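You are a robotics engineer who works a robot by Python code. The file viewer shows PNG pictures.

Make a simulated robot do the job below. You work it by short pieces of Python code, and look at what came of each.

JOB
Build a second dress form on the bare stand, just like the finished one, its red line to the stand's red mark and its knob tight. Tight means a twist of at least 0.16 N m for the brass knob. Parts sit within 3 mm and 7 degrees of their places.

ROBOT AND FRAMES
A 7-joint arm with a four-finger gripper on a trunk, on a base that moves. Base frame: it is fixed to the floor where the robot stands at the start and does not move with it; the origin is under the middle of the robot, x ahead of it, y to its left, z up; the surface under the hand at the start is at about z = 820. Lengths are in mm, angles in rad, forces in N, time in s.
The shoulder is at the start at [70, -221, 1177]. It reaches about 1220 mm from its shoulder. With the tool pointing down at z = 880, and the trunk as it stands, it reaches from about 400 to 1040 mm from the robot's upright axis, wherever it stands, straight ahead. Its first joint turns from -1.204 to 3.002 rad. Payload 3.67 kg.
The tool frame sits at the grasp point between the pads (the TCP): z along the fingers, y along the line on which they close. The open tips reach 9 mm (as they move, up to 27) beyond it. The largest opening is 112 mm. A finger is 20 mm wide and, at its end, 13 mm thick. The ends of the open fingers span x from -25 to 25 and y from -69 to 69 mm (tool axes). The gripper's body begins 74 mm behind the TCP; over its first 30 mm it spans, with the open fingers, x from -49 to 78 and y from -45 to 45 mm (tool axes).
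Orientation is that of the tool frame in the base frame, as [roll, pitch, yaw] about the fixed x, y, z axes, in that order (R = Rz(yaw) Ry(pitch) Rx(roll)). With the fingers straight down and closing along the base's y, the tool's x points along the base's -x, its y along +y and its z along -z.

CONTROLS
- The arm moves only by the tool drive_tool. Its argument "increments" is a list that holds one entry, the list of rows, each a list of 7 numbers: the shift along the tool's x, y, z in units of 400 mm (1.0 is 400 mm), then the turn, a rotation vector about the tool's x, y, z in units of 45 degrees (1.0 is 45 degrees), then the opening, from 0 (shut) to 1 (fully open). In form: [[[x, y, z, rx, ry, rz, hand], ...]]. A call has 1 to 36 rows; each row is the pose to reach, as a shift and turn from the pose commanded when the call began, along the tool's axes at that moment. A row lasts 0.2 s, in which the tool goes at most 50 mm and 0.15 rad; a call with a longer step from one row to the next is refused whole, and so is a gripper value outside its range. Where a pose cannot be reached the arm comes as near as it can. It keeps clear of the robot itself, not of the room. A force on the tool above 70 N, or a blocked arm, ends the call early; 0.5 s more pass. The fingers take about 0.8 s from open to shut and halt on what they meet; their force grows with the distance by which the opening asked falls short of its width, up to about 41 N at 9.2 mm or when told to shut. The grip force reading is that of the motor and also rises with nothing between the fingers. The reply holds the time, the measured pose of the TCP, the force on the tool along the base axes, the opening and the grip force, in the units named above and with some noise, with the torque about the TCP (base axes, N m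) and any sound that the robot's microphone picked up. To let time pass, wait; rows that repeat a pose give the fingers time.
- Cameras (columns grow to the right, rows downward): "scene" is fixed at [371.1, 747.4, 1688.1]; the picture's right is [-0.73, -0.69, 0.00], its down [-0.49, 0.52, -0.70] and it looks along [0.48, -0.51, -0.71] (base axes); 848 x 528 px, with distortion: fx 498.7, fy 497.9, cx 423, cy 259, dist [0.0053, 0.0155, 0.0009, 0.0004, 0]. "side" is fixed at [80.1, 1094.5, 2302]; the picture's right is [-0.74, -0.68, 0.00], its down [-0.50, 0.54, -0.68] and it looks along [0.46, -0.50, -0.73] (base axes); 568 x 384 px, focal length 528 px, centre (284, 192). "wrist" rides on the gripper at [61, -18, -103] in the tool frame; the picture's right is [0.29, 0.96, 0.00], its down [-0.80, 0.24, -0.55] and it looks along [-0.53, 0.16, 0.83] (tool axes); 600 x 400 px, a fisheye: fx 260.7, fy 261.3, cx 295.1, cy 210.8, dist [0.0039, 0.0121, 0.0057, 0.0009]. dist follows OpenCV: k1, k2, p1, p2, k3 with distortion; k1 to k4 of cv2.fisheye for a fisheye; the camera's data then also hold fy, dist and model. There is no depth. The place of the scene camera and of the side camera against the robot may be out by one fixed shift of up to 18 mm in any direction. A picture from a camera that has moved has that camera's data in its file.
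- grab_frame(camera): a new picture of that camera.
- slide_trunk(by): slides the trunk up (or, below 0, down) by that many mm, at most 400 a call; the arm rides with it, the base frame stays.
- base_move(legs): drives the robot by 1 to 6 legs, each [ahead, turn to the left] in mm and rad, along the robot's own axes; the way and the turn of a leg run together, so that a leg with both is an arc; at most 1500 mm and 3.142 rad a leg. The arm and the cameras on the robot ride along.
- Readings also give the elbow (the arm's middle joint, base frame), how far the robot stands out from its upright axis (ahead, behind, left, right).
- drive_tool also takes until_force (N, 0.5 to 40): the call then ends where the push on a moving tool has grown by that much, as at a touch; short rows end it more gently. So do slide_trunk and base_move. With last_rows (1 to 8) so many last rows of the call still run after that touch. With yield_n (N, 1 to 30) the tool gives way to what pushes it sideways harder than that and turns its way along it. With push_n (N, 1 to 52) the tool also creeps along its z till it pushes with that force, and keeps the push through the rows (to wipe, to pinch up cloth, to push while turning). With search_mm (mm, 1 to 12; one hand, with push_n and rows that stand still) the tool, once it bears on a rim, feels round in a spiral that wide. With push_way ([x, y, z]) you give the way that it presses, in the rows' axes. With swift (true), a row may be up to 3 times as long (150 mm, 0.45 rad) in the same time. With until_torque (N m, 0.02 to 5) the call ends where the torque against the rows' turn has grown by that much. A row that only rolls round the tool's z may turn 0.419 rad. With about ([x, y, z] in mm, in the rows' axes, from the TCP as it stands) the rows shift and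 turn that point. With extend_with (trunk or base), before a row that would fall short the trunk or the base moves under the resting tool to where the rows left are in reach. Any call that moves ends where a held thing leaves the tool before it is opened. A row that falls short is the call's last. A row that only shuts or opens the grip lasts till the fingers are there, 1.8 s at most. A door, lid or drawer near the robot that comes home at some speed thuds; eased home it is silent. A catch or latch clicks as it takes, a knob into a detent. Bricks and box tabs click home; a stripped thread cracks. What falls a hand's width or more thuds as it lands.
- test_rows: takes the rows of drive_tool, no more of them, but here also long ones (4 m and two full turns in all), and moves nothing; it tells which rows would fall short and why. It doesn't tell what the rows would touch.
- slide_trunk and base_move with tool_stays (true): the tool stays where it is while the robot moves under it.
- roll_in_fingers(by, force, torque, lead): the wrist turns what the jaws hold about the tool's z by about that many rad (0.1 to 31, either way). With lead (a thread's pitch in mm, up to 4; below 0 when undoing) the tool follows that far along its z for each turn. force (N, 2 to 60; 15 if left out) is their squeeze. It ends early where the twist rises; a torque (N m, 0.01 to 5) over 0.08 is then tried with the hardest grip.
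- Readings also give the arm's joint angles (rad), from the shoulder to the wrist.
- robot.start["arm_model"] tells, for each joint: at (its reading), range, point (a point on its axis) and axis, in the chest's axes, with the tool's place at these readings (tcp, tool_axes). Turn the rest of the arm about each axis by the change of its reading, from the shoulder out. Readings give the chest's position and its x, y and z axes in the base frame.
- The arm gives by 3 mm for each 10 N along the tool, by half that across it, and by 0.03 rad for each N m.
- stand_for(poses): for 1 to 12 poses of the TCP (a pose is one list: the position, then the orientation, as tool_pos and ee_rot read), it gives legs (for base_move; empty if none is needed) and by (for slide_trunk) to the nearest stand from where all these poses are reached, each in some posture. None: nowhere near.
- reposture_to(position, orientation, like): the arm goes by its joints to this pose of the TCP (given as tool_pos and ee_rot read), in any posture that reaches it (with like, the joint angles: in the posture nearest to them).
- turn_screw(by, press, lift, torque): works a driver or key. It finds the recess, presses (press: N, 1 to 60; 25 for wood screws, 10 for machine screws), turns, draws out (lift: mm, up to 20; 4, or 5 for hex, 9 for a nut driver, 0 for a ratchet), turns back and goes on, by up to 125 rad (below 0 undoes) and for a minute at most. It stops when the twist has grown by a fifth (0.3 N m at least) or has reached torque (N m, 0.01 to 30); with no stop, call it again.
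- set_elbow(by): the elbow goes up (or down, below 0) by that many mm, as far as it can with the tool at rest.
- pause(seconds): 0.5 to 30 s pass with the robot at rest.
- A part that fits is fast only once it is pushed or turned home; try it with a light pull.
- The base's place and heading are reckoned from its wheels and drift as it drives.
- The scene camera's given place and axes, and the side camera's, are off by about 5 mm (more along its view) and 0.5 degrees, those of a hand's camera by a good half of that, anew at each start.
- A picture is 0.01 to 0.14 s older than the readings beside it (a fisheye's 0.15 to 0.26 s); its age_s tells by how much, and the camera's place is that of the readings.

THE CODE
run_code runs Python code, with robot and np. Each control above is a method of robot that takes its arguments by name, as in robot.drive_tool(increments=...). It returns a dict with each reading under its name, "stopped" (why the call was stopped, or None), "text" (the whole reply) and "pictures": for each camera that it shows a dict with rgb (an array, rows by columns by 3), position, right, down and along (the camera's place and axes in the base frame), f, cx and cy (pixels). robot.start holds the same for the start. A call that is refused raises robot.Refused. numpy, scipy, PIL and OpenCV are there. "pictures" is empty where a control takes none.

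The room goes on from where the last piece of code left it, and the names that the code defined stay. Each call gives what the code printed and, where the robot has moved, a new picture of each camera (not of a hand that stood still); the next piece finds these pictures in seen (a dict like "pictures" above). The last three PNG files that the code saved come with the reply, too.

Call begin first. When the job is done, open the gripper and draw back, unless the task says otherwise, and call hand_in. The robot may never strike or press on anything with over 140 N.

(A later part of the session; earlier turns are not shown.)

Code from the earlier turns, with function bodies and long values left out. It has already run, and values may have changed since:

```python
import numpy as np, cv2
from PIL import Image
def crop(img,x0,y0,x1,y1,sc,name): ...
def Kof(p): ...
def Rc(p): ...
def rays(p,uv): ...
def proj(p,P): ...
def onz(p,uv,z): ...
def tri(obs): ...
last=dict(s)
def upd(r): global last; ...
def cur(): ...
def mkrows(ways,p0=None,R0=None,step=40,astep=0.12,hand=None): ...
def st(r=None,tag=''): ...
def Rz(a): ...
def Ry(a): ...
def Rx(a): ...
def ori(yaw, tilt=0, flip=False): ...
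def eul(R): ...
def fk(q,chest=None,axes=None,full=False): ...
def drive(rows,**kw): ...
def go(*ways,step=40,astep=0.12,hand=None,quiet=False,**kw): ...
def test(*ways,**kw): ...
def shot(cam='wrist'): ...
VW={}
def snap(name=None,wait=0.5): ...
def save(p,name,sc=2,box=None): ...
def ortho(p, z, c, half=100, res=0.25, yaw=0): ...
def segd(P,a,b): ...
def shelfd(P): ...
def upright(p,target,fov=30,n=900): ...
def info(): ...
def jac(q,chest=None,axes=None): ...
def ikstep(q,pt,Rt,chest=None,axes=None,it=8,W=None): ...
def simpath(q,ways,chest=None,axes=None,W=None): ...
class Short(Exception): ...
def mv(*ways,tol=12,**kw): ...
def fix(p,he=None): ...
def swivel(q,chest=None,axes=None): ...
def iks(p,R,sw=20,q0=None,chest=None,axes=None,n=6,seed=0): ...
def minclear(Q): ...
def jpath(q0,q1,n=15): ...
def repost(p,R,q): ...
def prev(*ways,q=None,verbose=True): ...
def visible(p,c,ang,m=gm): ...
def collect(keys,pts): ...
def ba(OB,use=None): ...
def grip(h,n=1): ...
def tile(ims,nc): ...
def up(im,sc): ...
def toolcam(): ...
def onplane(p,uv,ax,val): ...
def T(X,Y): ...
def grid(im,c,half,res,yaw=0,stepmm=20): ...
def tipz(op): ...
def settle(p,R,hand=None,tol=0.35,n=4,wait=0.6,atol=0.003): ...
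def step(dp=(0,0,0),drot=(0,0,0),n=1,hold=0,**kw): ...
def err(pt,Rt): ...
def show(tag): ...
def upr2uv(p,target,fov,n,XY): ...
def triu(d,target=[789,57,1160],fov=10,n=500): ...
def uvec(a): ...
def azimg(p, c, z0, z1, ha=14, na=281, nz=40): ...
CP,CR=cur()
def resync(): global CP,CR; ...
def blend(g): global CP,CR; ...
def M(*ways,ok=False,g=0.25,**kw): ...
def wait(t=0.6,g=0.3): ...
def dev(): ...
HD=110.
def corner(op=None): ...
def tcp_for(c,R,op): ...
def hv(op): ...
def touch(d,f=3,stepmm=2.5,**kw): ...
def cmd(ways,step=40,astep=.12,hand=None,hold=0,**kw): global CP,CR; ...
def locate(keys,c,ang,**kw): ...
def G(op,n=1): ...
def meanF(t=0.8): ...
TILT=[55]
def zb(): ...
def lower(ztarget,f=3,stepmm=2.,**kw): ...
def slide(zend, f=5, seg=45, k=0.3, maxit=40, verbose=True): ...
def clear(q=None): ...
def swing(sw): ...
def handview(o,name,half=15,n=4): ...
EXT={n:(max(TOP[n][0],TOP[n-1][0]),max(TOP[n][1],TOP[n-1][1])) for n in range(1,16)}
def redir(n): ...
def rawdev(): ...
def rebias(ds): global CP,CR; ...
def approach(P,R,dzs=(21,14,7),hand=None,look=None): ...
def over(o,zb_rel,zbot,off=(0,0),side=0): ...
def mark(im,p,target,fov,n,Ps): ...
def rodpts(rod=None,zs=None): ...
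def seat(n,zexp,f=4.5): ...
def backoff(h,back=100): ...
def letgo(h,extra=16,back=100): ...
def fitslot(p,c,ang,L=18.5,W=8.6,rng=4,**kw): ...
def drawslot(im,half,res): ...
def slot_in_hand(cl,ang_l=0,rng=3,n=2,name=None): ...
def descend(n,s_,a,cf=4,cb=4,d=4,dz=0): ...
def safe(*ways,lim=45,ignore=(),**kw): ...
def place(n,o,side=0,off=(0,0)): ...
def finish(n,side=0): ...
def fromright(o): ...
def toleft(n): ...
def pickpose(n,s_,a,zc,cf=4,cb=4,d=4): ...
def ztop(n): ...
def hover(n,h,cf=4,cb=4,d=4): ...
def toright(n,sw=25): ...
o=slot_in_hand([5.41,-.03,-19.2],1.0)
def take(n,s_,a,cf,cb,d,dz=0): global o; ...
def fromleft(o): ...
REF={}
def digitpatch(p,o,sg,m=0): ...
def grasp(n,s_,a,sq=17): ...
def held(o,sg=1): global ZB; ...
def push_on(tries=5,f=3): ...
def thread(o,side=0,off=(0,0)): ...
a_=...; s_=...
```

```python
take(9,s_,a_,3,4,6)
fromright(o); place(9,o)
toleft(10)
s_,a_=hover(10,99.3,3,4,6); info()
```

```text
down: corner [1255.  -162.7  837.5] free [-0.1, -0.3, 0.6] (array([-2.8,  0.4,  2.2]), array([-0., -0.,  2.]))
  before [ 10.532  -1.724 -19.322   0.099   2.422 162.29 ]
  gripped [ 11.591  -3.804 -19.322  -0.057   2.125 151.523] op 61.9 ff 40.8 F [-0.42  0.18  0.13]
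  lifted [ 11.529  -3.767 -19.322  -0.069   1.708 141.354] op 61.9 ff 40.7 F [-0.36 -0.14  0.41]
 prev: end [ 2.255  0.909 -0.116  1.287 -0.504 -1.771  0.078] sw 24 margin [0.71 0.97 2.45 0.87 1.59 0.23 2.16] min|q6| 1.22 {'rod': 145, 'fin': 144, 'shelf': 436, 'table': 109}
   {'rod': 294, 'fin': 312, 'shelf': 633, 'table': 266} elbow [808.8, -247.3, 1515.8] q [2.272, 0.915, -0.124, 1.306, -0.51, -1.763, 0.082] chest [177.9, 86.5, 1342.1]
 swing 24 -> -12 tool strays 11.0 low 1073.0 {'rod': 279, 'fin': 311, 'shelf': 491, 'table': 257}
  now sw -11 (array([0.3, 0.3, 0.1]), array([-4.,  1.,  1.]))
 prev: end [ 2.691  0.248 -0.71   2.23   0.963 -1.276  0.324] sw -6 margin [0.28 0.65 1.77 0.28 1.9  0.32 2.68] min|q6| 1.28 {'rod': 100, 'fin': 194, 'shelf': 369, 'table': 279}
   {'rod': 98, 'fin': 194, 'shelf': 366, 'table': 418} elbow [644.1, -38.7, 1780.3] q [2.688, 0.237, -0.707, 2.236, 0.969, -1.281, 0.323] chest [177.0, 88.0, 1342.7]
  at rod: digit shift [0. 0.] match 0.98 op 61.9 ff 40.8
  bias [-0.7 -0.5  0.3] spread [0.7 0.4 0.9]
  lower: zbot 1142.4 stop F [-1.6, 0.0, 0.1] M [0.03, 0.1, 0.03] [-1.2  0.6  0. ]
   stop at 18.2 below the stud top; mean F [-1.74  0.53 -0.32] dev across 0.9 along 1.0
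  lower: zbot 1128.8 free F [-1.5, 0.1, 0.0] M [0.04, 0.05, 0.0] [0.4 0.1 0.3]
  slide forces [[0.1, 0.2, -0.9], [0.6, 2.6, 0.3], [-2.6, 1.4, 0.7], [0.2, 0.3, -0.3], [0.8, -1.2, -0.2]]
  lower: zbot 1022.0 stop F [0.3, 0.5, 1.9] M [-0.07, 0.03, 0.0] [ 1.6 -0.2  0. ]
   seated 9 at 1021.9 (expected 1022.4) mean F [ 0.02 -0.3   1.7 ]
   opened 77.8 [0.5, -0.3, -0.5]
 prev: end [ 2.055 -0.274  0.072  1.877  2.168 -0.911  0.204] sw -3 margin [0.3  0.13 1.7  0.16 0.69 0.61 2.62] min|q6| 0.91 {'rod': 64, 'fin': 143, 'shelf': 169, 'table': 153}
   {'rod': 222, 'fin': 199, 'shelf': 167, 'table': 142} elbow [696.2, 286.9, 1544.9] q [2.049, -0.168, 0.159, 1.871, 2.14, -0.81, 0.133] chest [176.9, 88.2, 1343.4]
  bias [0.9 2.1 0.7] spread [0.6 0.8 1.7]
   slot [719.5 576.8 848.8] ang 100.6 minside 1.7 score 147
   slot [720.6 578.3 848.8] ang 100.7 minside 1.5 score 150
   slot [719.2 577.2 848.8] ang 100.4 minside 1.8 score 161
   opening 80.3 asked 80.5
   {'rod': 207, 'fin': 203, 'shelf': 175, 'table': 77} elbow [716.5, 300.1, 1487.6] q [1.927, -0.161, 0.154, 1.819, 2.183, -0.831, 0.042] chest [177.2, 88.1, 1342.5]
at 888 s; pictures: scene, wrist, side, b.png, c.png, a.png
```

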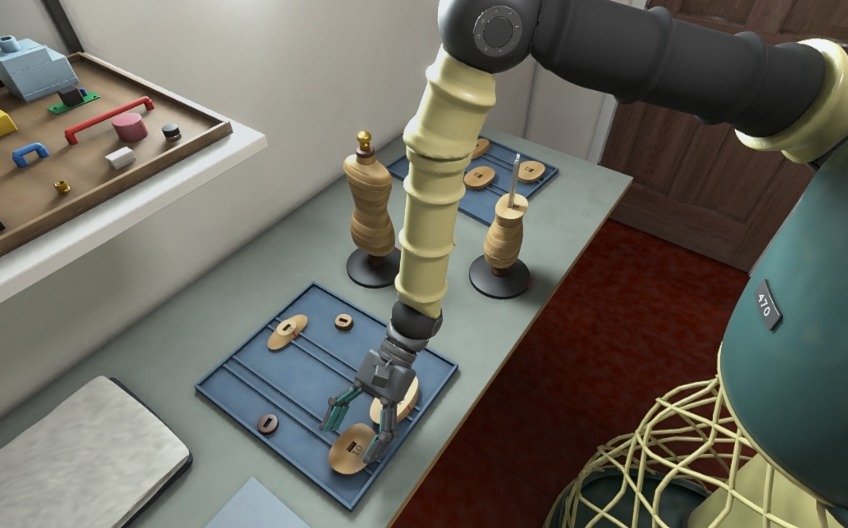

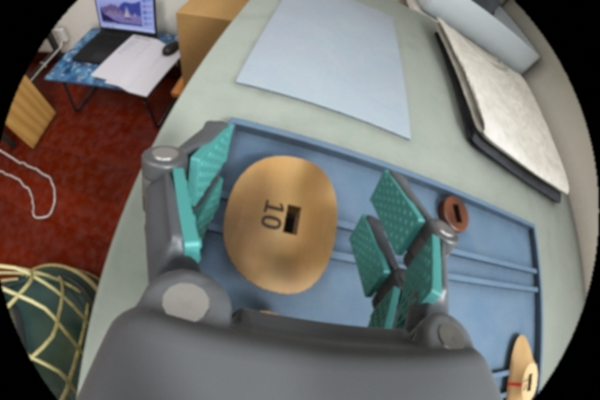

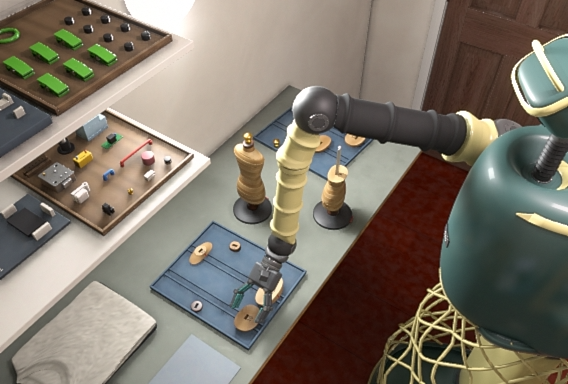

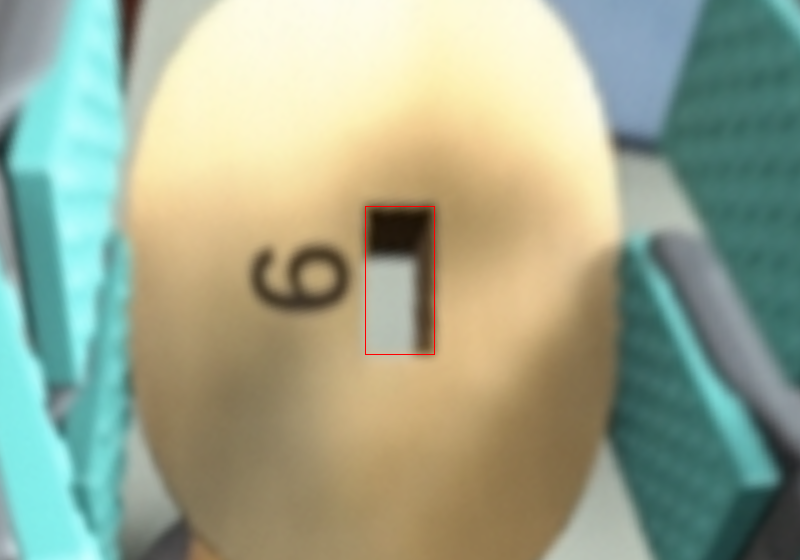

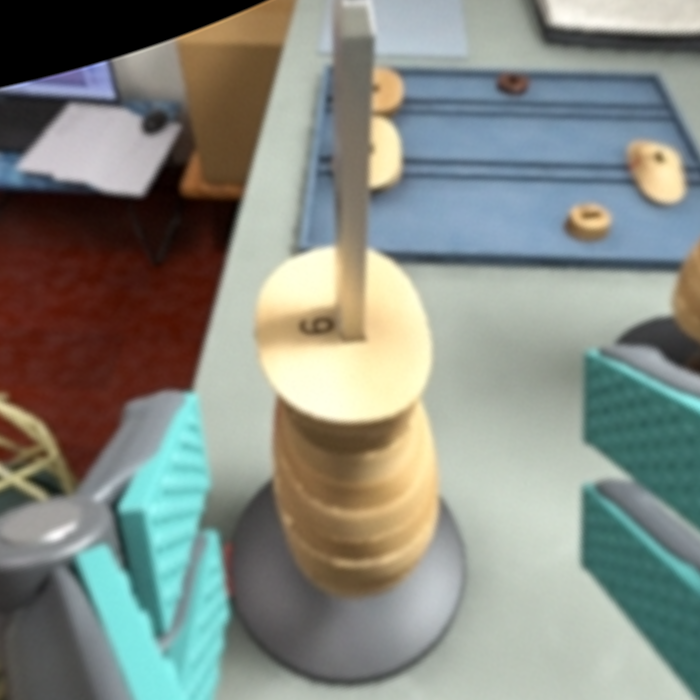

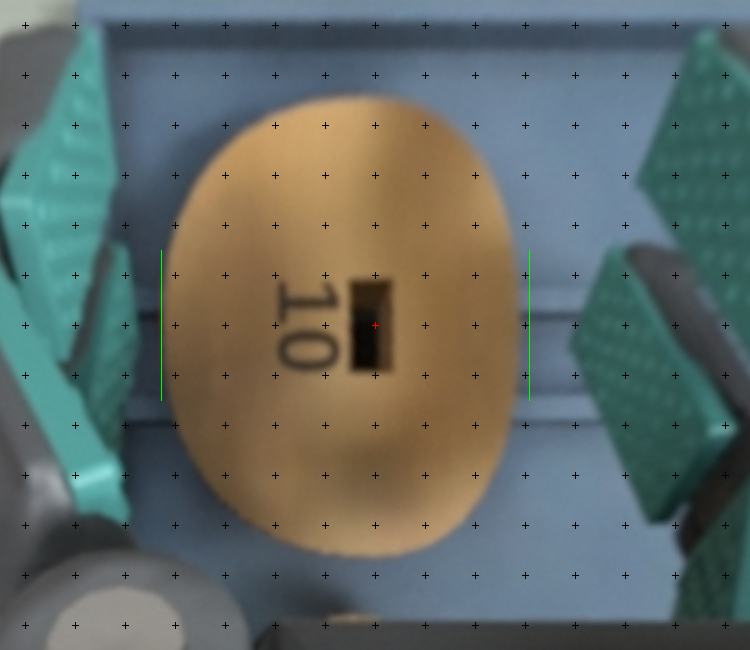

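```python
take(10,s_,a_,3,4,6)
fromleft(o); place(10,o)
toright(11)
s_,a_=hover(11,273.5,4,3,6); info()
```

```text
down: corner [718.  568.4 835.3] free [-0.8, -0.7, 1.7] (array([ 2.7, -0.5, -0.2]), array([-2., -5., -0.]))
  before [ 10.883  -4.844 -18.552   0.814   2.083 175.395]
  gripped [ 11.452  -6.882 -18.552   0.006   1.835 169.724] op 71.7 ff 41.3 F [-0.52 -0.12  0.82]
  lifted [ 11.39   -6.82  -18.552  -0.009   1.821 161.648] op 71.7 ff 40.4 F [-0.13 -0.13 -0.36]
 prev: end [ 2.78   0.351 -0.663  2.235  0.873 -1.162  0.412] sw 2 margin [0.19 0.25 1.9  0.18 0.69 0.84 2.53] min|q6| 0.79 {'rod': 67, 'fin': 142, 'shelf': 165, 'table': 108}
   {'rod': 99, 'fin': 198, 'shelf': 372, 'table': 416} elbow [637.0, -107.3, 1785.4] q [2.782, 0.347, -0.667, 2.244, 0.874, -1.159, 0.403] chest [177.5, 88.8, 1342.2]
  at rod: digit shift [0.    0.125] match 0.97 op 71.7 ff 40.9
  bias [-2.5 -0.8  1.5] spread [1.3 0.8 0.4]
  lower: zbot 1144.4 stop F [-2.2, 1.6, -1.1] M [0.03, 0.04, 0.06] [-0.4  1.7  0. ]
   stop at 16.0 below the stud top; mean F [-1.81  1.29 -0.8 ] dev across -0.2 along 1.8
  lower: zbot 1130.7 free F [-2.3, 1.1, 0.2] M [0.06, 0.05, 0.03] [ 1.5 -0.6  2.2]
  slide forces [[-2.6, 1.4, 0.7], [0.2, 0.3, -0.3], [0.8, -1.2, -0.2], [-2.7, 2.4, 0.8], [-1.6, 1.4, -0.1]]
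  lower: zbot 1035.5 stop F [0.5, -1.4, 1.9] M [0.01, -0.06, -0.01] [ 2.9 -0.7  0. ]
   seated 10 at 1035.5 (expected 1036.9) mean F [ 0.3  -0.76  1.91]
   opened 87.3 [-0.7, 0.8, 0.5]
 prev: end [ 2.126  0.606 -0.483  1.288 -0.115 -1.665 -0.252] sw -7 margin [0.37 0.98 1.78 0.45 2.07 0.34 2.75] min|q6| 1.18 {'rod': 143, 'fin': 223, 'shelf': 501, 'table': 268}
   {'rod': 286, 'fin': 313, 'shelf': 514, 'table': 267} elbow [839.7, -102.2, 1538.1] q [2.124, 0.611, -0.48, 1.279, -0.119, -1.669, -0.253] chest [177.1, 87.3, 1343.1]
 swing -7 -> 25 tool strays 7.0 low 1075.0 {'rod': 286, 'fin': 311, 'shelf': 514, 'table': 260}
  now sw 22 (array([-1.7,  1.2,  1.4]), array([-2.,  5.,  1.]))
 prev: end [ 2.197  0.726 -0.295  1.854 -1.686 -1.068 -0.229] sw 8 margin [0.72 1.13 2.27 0.66 1.18 0.26 2.69] min|q6| 1.07 {'rod': 131, 'fin': 220, 'shelf': 536, 'table': 146}
   {'rod': 124, 'fin': 245, 'shelf': 547, 'table': 138} elbow [833.1, -161.6, 1538.4] q [2.199, 0.73, -0.293, 1.85, -1.679, -1.07, -0.239] chest [178.1, 88.4, 1343.9]
  bias [ 0.5 -0.4 -0.6] spread [0.3 0.8 0.7]
   slot [ 975.  -306.8  848.8] ang 274.7 minside 0.9 score 129
   slot [ 975.1 -306.5  848.8] ang 274.4 minside 1.1 score 137
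   slot [ 974.7 -307.9  848.8] ang 274.8 minside 1.1 score 139
   opening 83.4 asked 83.3
   {'rod': 125, 'fin': 246, 'shelf': 552, 'table': 75} elbow [851.6, -156.7, 1482.5] q [2.035, 0.756, -0.201, 1.751, -1.695, -1.054, -0.208] chest [176.0, 87.1, 1345.3]
at 940 s; pictures: scene, wrist, side, b.png, c.png, a.png
```

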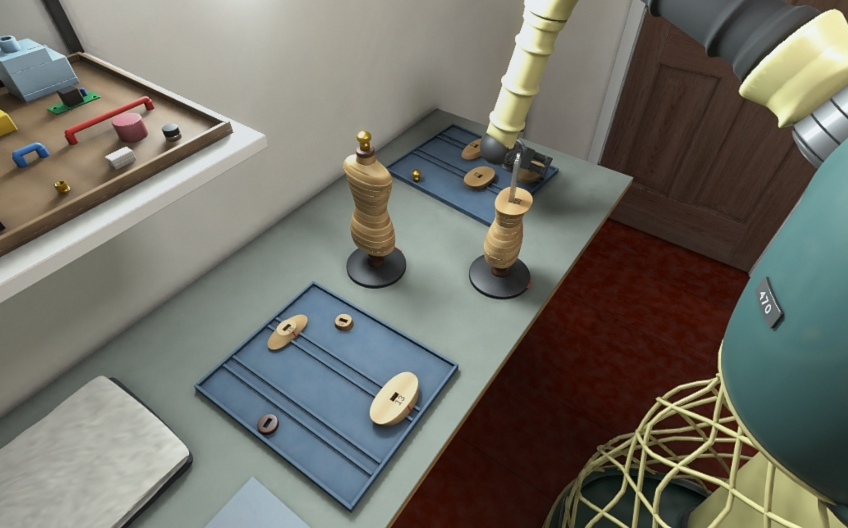

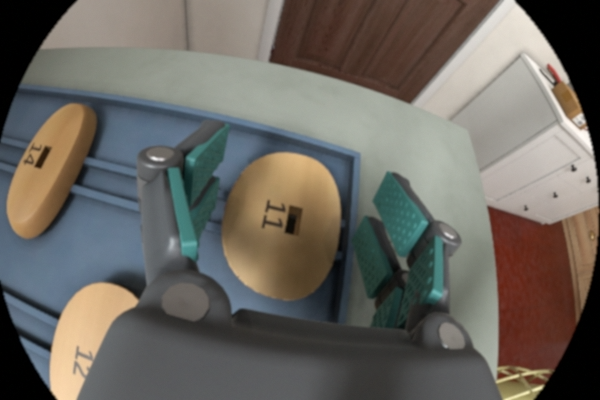

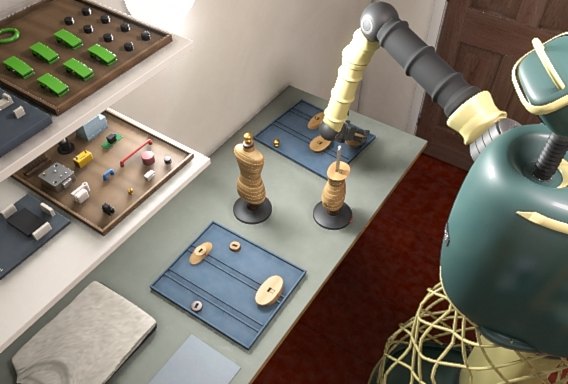

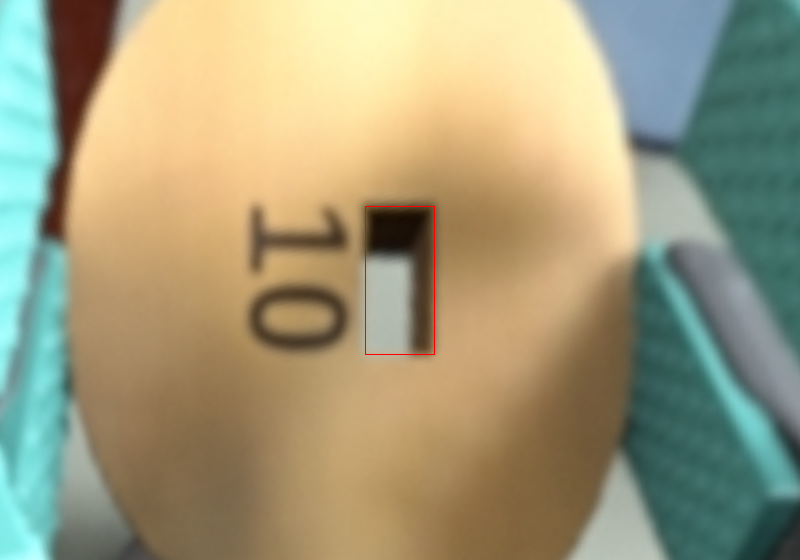

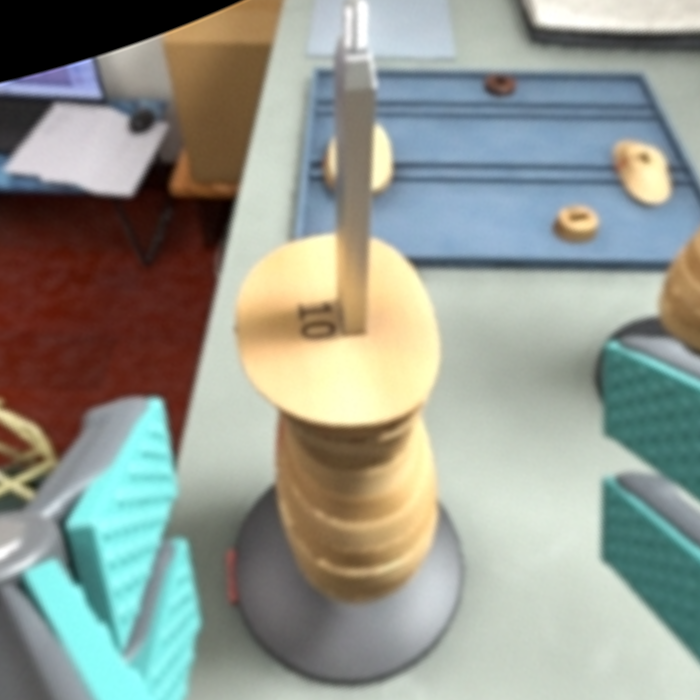

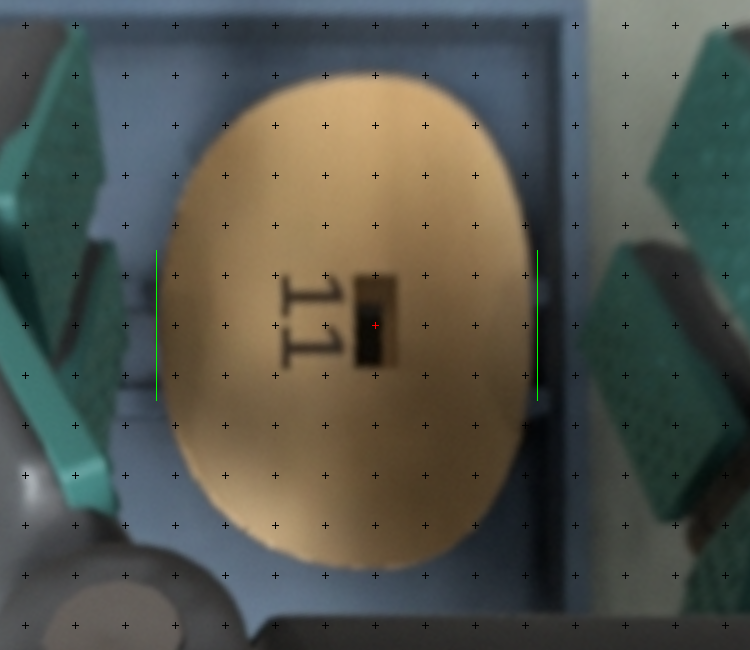

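```python
ROD=np.array([798.7,60.3])
take(11,s_,a_,4,3,6,dz=3)
fromright(o); place(11,o)
toright(12)
s_,a_=hover(12,273.5,4,4,3); info()
```

```text
down: corner [ 980.2 -299.7  838.7] free [0.4, -0.7, 0.1] (array([-1. , -0.6,  0.1]), array([-5., -2.,  5.]))
  before [  8.932  -6.254 -21.211   0.664   1.8   156.138]
  gripped [  9.617  -5.958 -21.211   0.674   1.665 150.562] op 73.6 ff 40.6 F [0.15 0.27 0.16]
  lifted [  9.679  -5.921 -21.211   0.662   1.443 143.53 ] op 73.6 ff 41.3 F [ 0.05  0.16 -0.57]
 prev: end [ 2.247  0.884 -0.148  1.287 -0.474 -1.756  0.052] sw 21 margin [0.67 1.12 2.23 0.61 1.16 0.25 2.68] min|q6| 1.07 {'rod': 124, 'fin': 228, 'shelf': 538, 'table': 112}
   {'rod': 286, 'fin': 308, 'shelf': 627, 'table': 270} elbow [817.3, -233.7, 1523.2] q [2.26, 0.873, -0.161, 1.304, -0.469, -1.749, 0.052] chest [177.8, 87.1, 1343.1]
 swing 21 -> -12 tool strays 8.0 low 1077.0 {'rod': 279, 'fin': 308, 'shelf': 490, 'table': 262}
  now sw -11 (array([ 0.4, -0.7, -0. ]), array([-2.,  4.,  3.]))
 prev: end [ 2.698  0.25  -0.71   2.243  0.971 -1.263  0.325] sw -6 margin [0.27 0.65 1.77 0.27 1.89 0.32 2.68] min|q6| 1.26 {'rod': 101, 'fin': 196, 'shelf': 369, 'table': 280}
   {'rod': 99, 'fin': 195, 'shelf': 366, 'table': 420} elbow [639.8, -37.7, 1780.3] q [2.69, 0.237, -0.709, 2.243, 0.977, -1.271, 0.323] chest [177.0, 88.8, 1345.2]
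  at rod: digit shift [0.    0.125] match 0.98 op 73.6 ff 40.7
  bias [ 0.9 -1.4 -0.5] spread [0.5 1.  0.5]
  lower: zbot 1148.3 stop F [0.4, -0.2, -0.9] M [0.0, 0.01, 0.0] [-0.8 -0.7  0. ]
   stop at 12.3 below the stud top; mean F [ 0.32 -0.3  -0.46] dev across 1.0 along -0.4
  lower: zbot 1127.9 free F [2.0, -1.8, -0.8] M [-0.04, -0.05, 0.0] [-0.4  0.7 -0.6]
  slide forces [[0.8, -1.2, -0.2], [-2.7, 2.4, 0.8], [-1.6, 1.4, -0.1], [2.6, -2.6, -0.2], [0.9, -1.1, -0.7]]
  lower: zbot 1052.5 stop F [-0.2, -0.9, 2.4] M [0.06, -0.06, -0.02] [-1.   1.1  0. ]
   seated 11 at 1052.5 (expected 1050.5) mean F [ 0.52 -0.39  2.01]
   opened 89.5 [0.5, 0.3, 0.0]
 prev: end [ 2.084  0.543 -0.563  1.29  -0.025 -1.658 -0.331] sw -14 margin [0.44 0.88 1.73 0.45 1.99 0.34 2.67] min|q6| 1.3 {'rod': 145, 'fin': 226, 'shelf': 478, 'table': 268}
   {'rod': 274, 'fin': 311, 'shelf': 479, 'table': 267} elbow [846.0, -67.4, 1529.3] q [2.086, 0.545, -0.56, 1.292, -0.024, -1.658, -0.325] chest [177.5, 87.7, 1342.9]
 swing -14 -> 25 tool strays 11.0 low 1073.0 {'rod': 274, 'fin': 311, 'shelf': 479, 'table': 256}
  now sw 23 (array([-0.7,  2.2,  0.3]), array([2., 5., 0.]))
 prev: end [ 2.05   0.615 -0.078  1.622 -1.468 -1.167 -0.385] sw 12 margin [0.74 1.02 2.45 0.89 1.39 0.25 2.61] min|q6| 1.17 {'rod': 126, 'fin': 116, 'shelf': 445, 'table': 138}
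   {'rod': 126, 'fin': 116, 'shelf': 445, 'table': 139} elbow [853.4, -80.0, 1511.7] q [2.056, 0.614, -0.08, 1.628, -1.466, -1.168, -0.384] chest [177.0, 87.3, 1345.5]
  bias [-0.6 -0.2 -0.2] spread [0.7 0.5 1.7]
   slot [1062.1 -183.1  848.8] ang 274.2 minside 1.1 score 131
   slot [1060.7 -184.3  848.8] ang 274.4 minside 1.4 score 136
   slot [1061.9 -184.4  848.8] ang 274.3 minside 1.7 score 146
   opening 84.8 asked 85.4
   {'rod': 114, 'fin': 119, 'shelf': 450, 'table': 74} elbow [869.3, -66.8, 1452.3] q [1.909, 0.613, -0.031, 1.524, -1.461, -1.129, -0.374] chest [177.0, 88.0, 1345.5]
at 1000 s; pictures: scene, wrist, side, b.png, c.png, a.png
```

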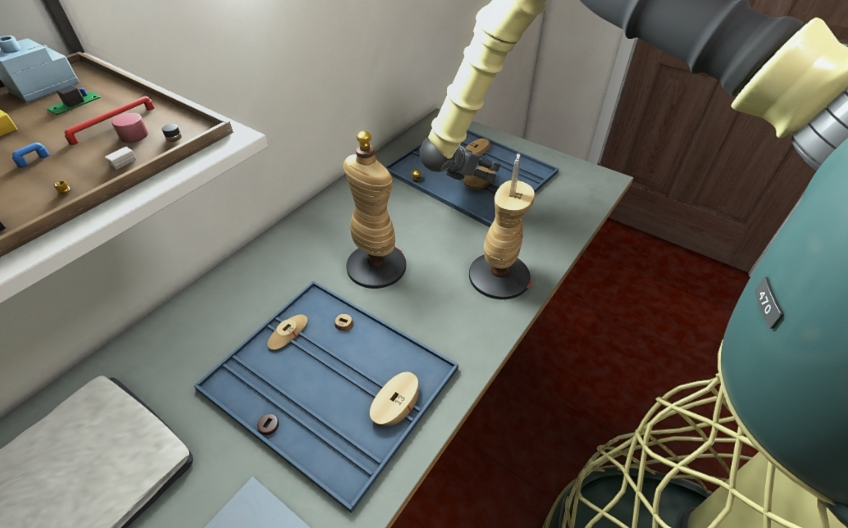

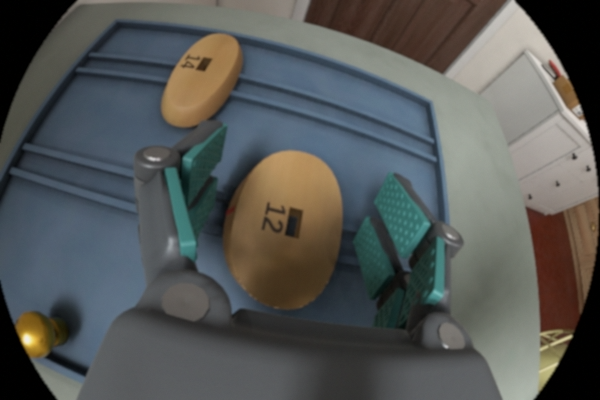

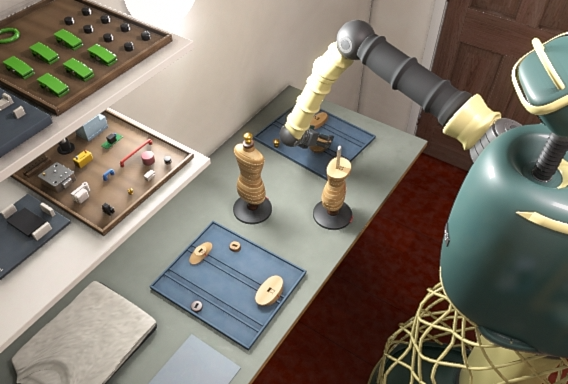

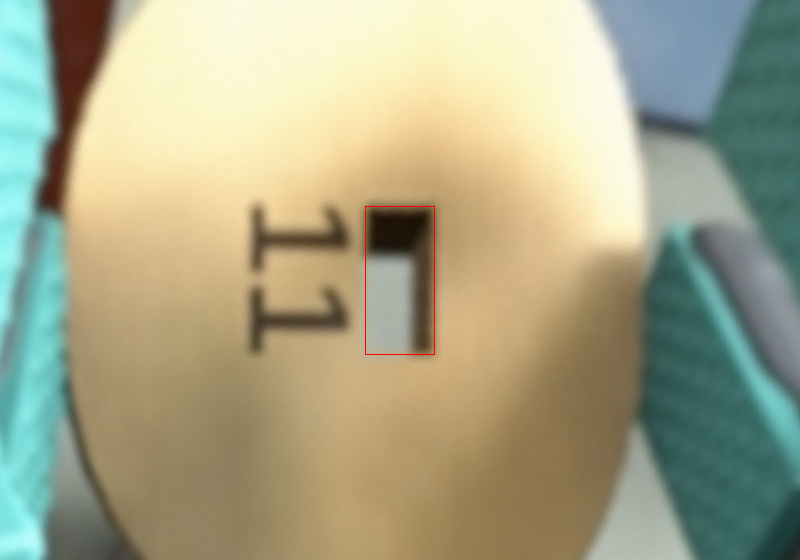

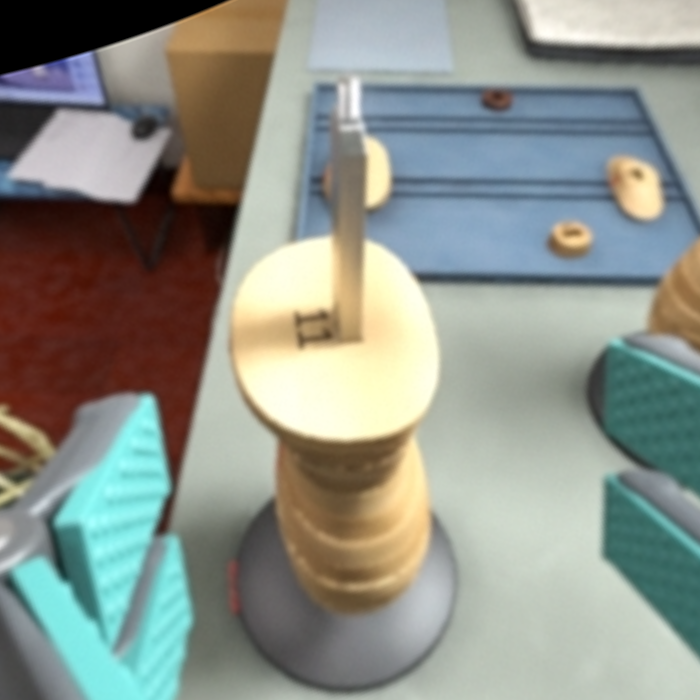

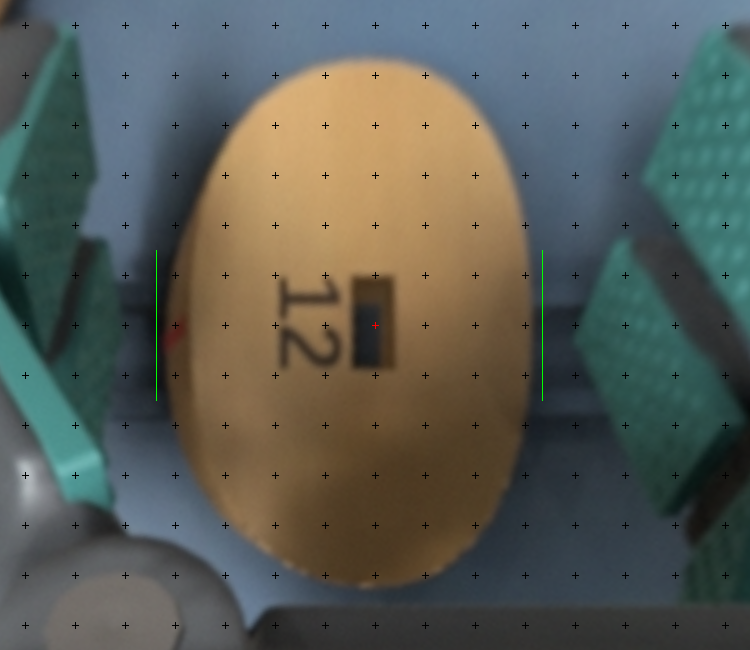

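```python
ROD=np.array([798.9,60.0])
take(12,s_,a_,4,4,3,dz=-0.5)
```

```text
down: corner [1065.5 -179.   834.7] free [-0.2, -0.3, 0.6] (array([-1.4, -0.3, -0.5]), array([ 1.,  3., -1.]))
  before [  5.411  -4.756 -17.572   0.514   2.116 162.398]
  gripped [  6.098  -4.754 -17.572   1.027   2.004 159.981] op 72.6 ff 41.2 F [-0.57  0.71  5.59]
  lifted [  5.642  -3.436 -17.572   0.838   1.856 154.25 ] op 71.4 ff 38.6 F [ 0.11 -0.25 -0.72]
at 1008 s; pictures: scene, wrist, side, b.png
```

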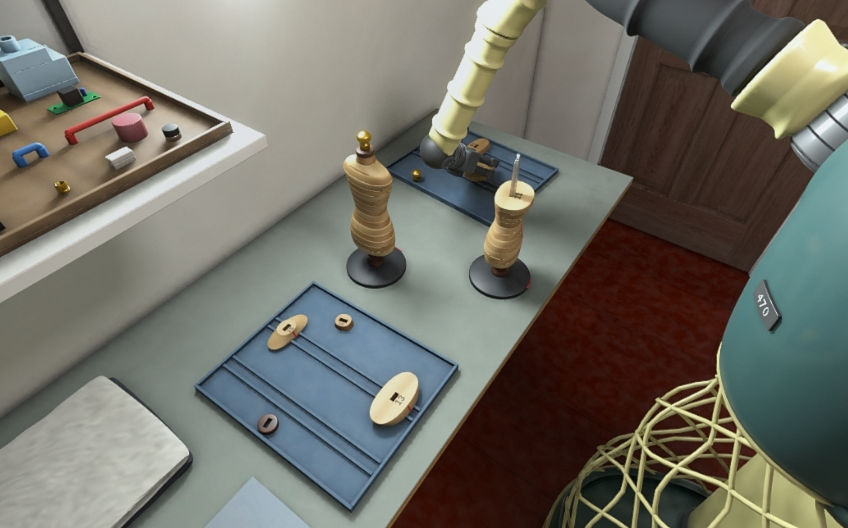

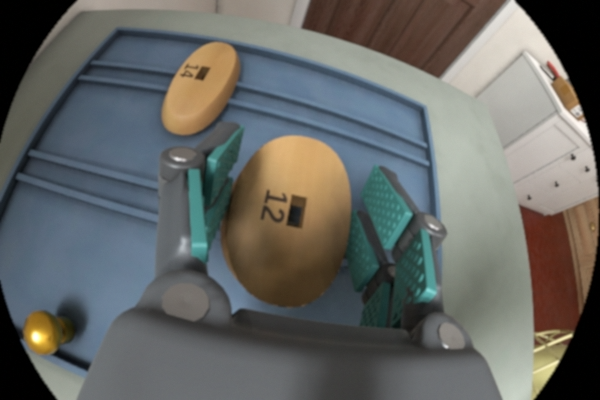

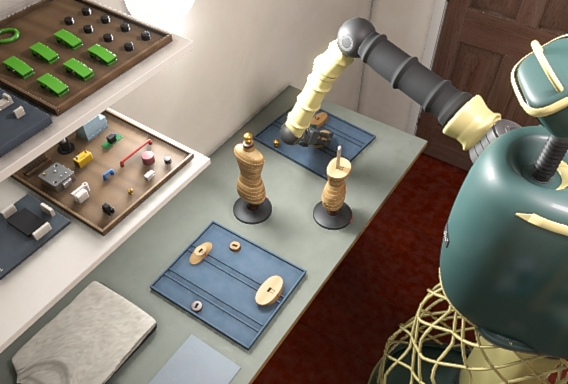

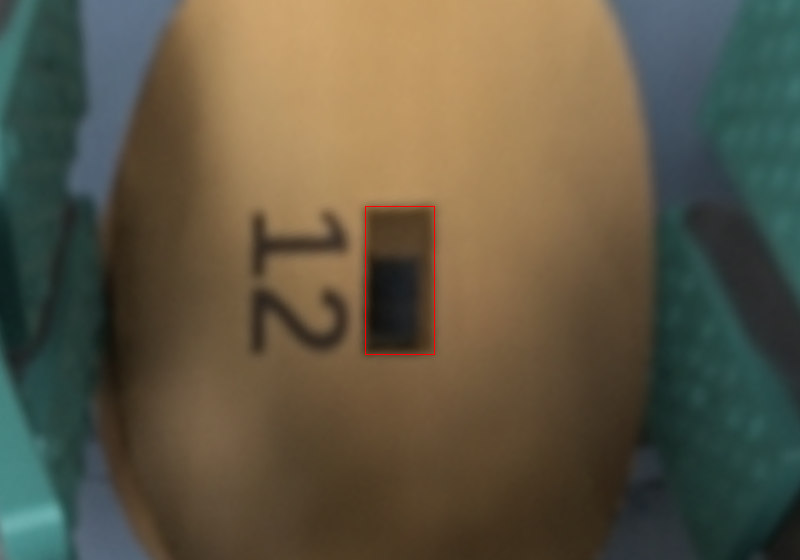

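```python
def avgshot(n=4):
    ims=[]
    for i in range(n):
        p=dict(shot('wrist')); ims.append(p['rgb'].astype(np.float32))
    p['rgb']=np.mean(ims,0).round().astype(np.uint8); p['tp']=np.zeros(3); p['tR']=ori(0,TILT[0],True); return fix(p)
for i in range(3):
    wait(1,0); print(slot_in_hand(o[:3],o[3]),last['opening'])
pl=fix(VW['last']); f=fitslot(pl,s_,a_)
A=ortho(pl,s_[2],f['c'],(60,50),.15,a_); pn=avgshot(); B=ortho(pn,o[2],o[:2],(60,50),.15,o[3]-.5)
Image.fromarray(np.hstack([grid(A,0,(60,50),.15,stepmm=10),grid(B,0,(60,50),.15,stepmm=10)])).save('a.png')
```

```text
[  5.702  -3.398 -17.572   0.834   1.97  157.748] 71.4
[  5.702  -3.398 -17.572   0.839   1.943 157.038] 71.4
[  5.703  -3.398 -17.572   0.832   1.941 156.482] 71.4
at 1011 s; pictures: scene, wrist, side, a.png
```

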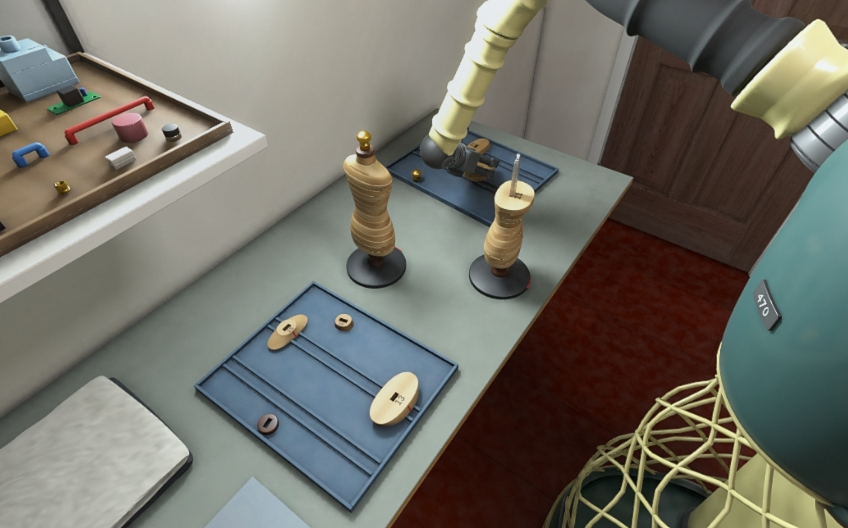

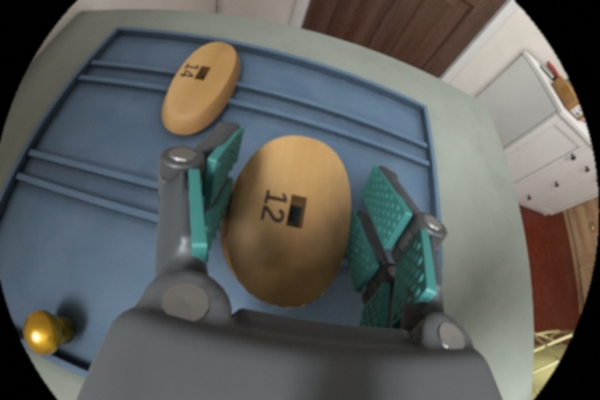

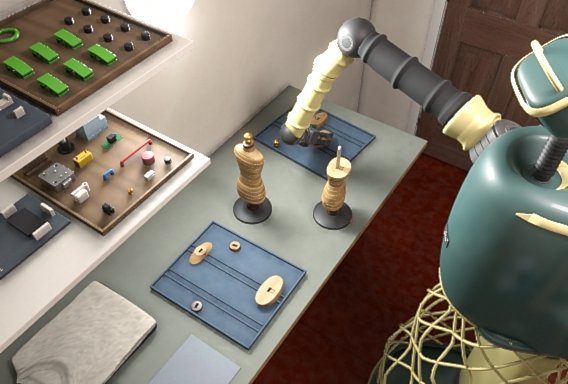

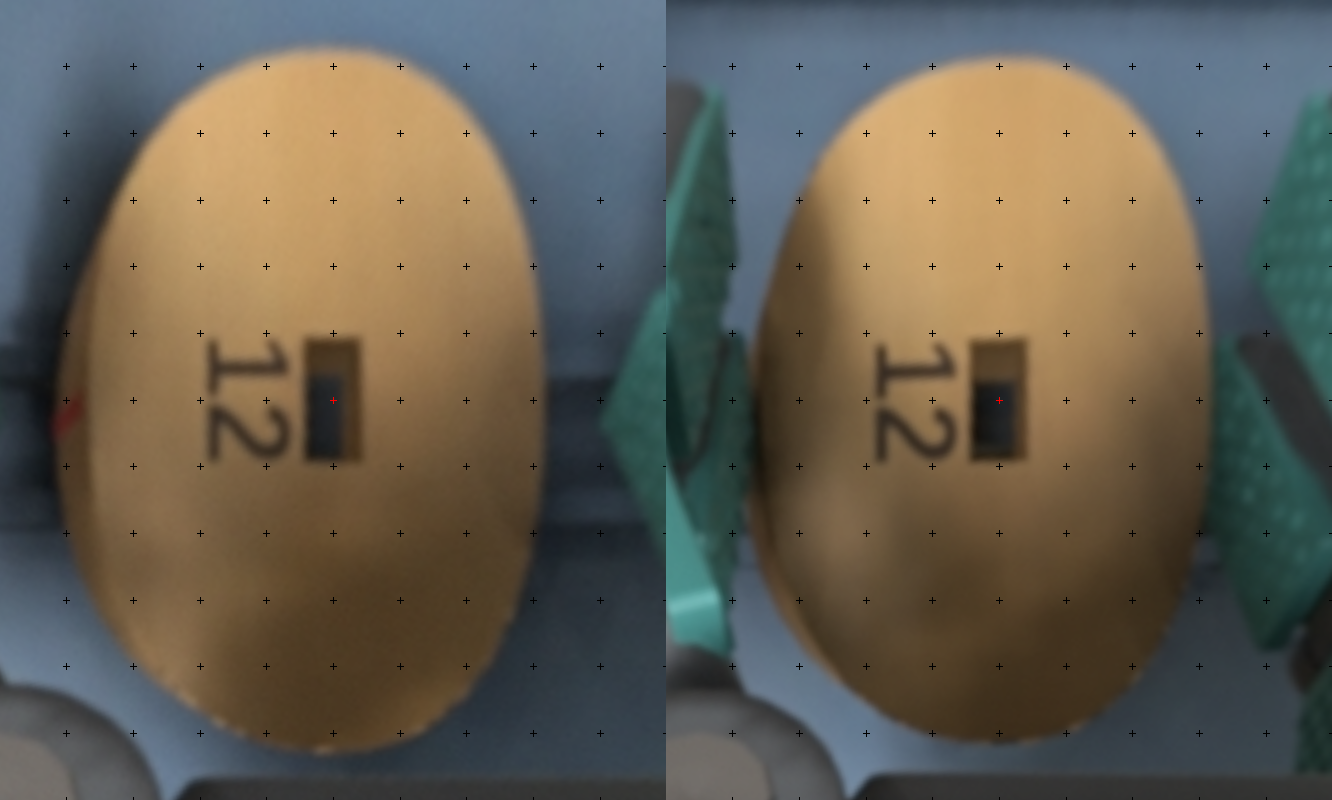

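```python
ROLL=[0.]
def over(o,zb_rel,zbot,off=(0,0),side=0):
    h=HD+side-o[3]; Q=Rz(h)@Rx(ROLL[0])
    P=np.r_[ROD+np.array(off),0]-Q@np.array(o[:3]); P[2]=zbot-zb_rel
    return P,Q@ori(0,TILT[0],True)
o=slot_in_hand([6.75,-3.85,-20.1],.8); REF['p']=slot_in_hand.p; print(o); ROLL[0]=3.7
fromright(o); place(12,o); ROLL[0]=0
toleft(13)
s_,a_=hover(13,99.3,3,4,2); info()
```

```text
[  6.687  -3.814 -20.1     0.801   1.939 157.268]
 prev: end [ 2.253  0.882 -0.152  1.289 -0.473 -1.759  0.052] sw 21 margin [0.71 1.01 2.41 0.83 1.4  0.25 2.6 ] min|q6| 1.14 {'rod': 119, 'fin': 118, 'shelf': 444, 'table': 107}
   {'rod': 283, 'fin': 310, 'shelf': 630, 'table': 270} elbow [811.6, -237.2, 1527.1] q [2.272, 0.888, -0.147, 1.314, -0.482, -1.749, 0.077] chest [180.4, 82.8, 1345.7]
 swing 23 -> -12 tool strays 8.0 low 1076.0 {'rod': 280, 'fin': 310, 'shelf': 491, 'table': 261}
  now sw -11 (array([ 0.7, -0.7, -0.7]), array([-4.,  2.,  1.]))
 prev: end [ 2.669  0.231 -0.704  2.222  0.963 -1.299  0.385] sw -7 margin [0.3  0.63 1.77 0.29 1.9  0.32 2.62] min|q6| 1.3 {'rod': 98, 'fin': 192, 'shelf': 365, 'table': 279}
   {'rod': 100, 'fin': 194, 'shelf': 367, 'table': 419} elbow [647.6, -23.4, 1778.7] q [2.663, 0.22, -0.714, 2.224, 0.97, -1.312, 0.377] chest [176.4, 88.2, 1344.4]
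  at rod: digit shift [0.    0.125] match 0.97 op 71.4 ff 38.3
  bias [ 0.2 -0.3  0.2] spread [0.6 0.8 0.6]
  lower: zbot 1145.0 stop F [0.2, -1.1, -0.7] M [-0.02, 0.01, 0.0] [0.2 0.8 0. ]
   stop at 14.2 below the stud top; mean F [-0.14 -0.37 -0.65] dev across -0.6 along 0.9
  lower: zbot 1129.2 free F [-3.1, -1.2, -0.2] M [-0.05, 0.13, 0.03] [ 1.1 -0.4  0.7]
  slide forces [[-1.6, 1.4, -0.1], [2.6, -2.6, -0.2], [0.9, -1.1, -0.7], [0.5, -1.2, -0.6], [3.1, 0.5, -0.3]]
  lower: zbot 1067.5 stop F [-0.5, 0.6, 1.7] M [0.0, 0.09, 0.0] [-0.6 -0.6  0. ]
   seated 12 at 1067.4 (expected 1067.5) mean F [-0.16 -0.25  1.29]
   opened 86.5 [0.5, 0.0, 0.3]
 prev: end [ 2.065 -0.156 -0.022  2.036  2.092 -1.026  0.082] sw -5 margin [0.3  0.24 1.71 0.17 0.77 0.59 2.61] min|q6| 0.99 {'rod': 67, 'fin': 144, 'shelf': 161, 'table': 138}
   {'rod': 95, 'fin': 150, 'shelf': 212, 'table': 135} elbow [707.4, 273.6, 1551.3] q [2.056, -0.147, -0.021, 2.039, 2.087, -1.028, 0.066] chest [175.7, 87.4, 1344.2]
  bias [-0.4  0.4 -0.9] spread [0.6 0.7 0.9]
   slot [735.  460.5 848.8] ang 99.9 minside 2.1 score 157
   slot [735.7 460.  848.8] ang 99.8 minside 2.1 score 164
   slot [736.6 460.7 848.8] ang 100.2 minside 2.2 score 169
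   opening 78.4 asked 78.80000000000001
   {'rod': 101, 'fin': 153, 'shelf': 203, 'table': 76} elbow [720.0, 287.9, 1495.2] q [1.941, -0.155, -0.024, 1.967, 2.128, -1.044, 0.023] chest [176.6, 88.4, 1342.5]
at 1055 s; pictures: scene, wrist, side, b.png, c.png, a.png
```

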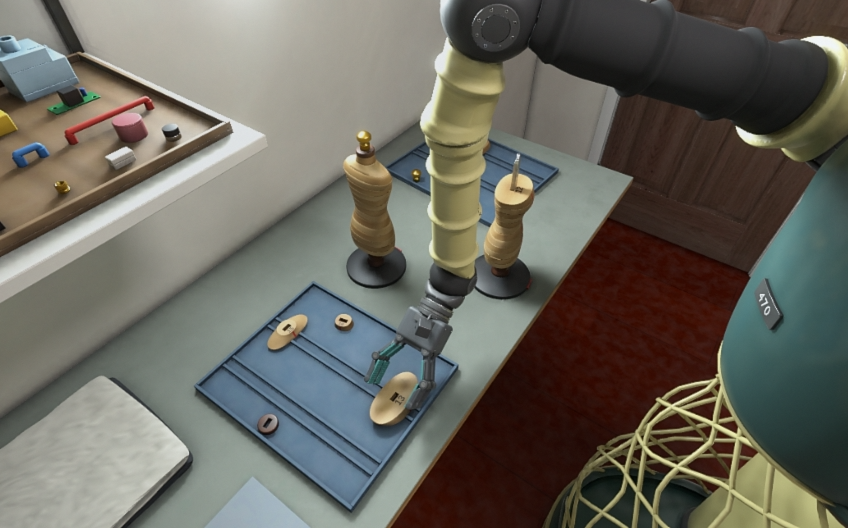

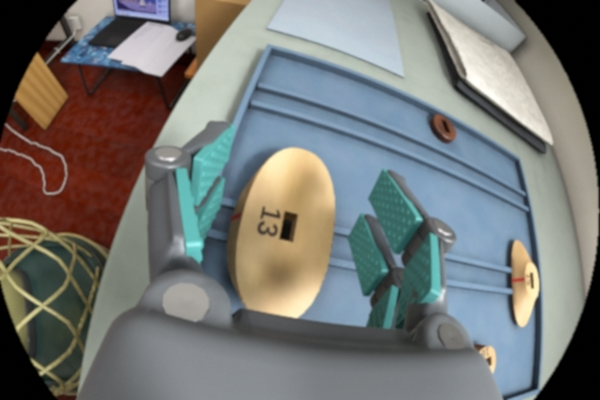

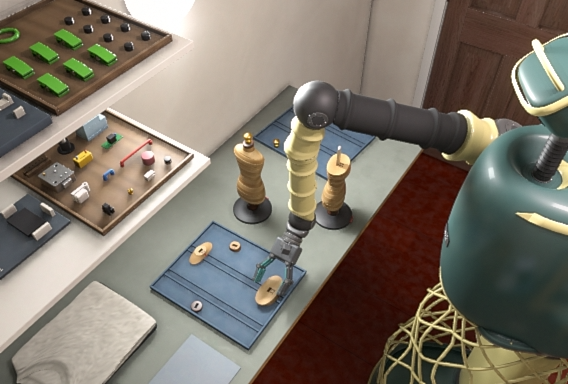

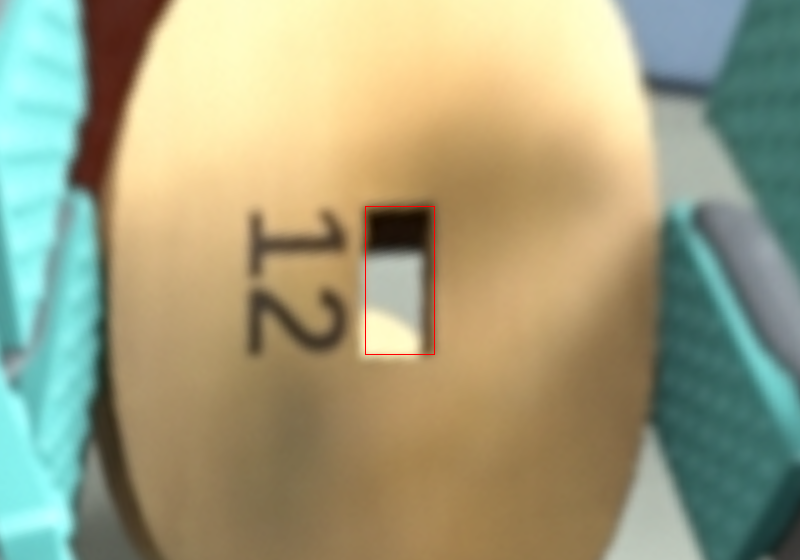

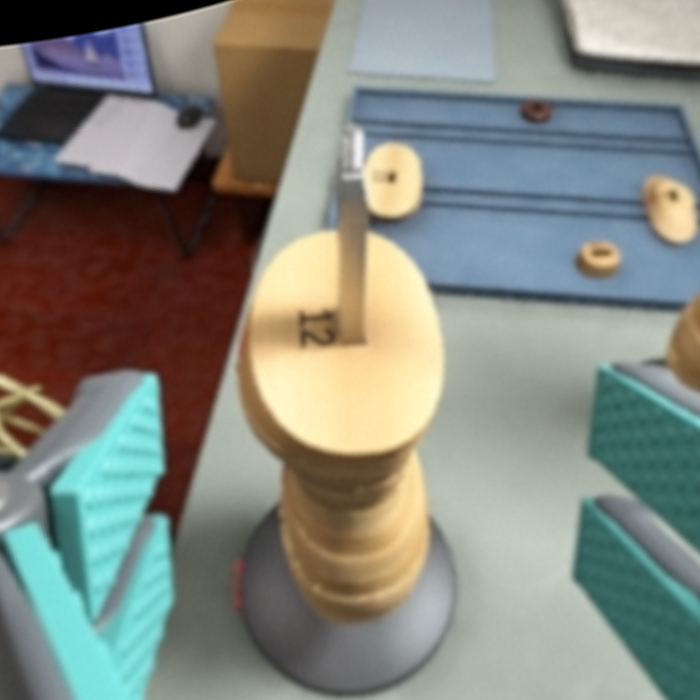

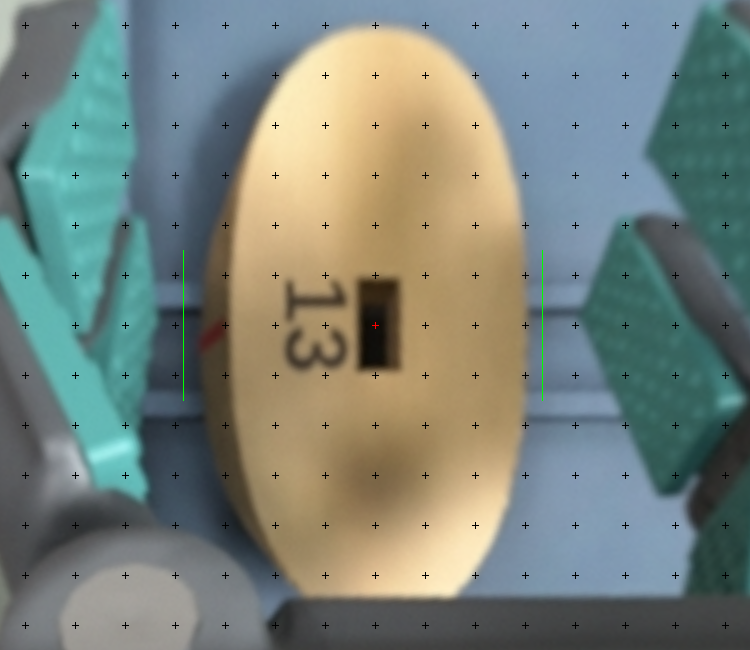

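```python
EXT[13]=(37.5,32.5)
ok=descend(13,s_,a_,3.9,4.9,1.5,dz=-2.8)
if ok: o=grasp(13,s_,a_,15)
```

```text
down: corner [732.7 458.1 836. ] stop [1.3, 0.9, 0.2] (array([-1. ,  1.4,  0. ]), array([2., 0., 4.]))
at 1059 s; pictures: scene, wrist, side
```

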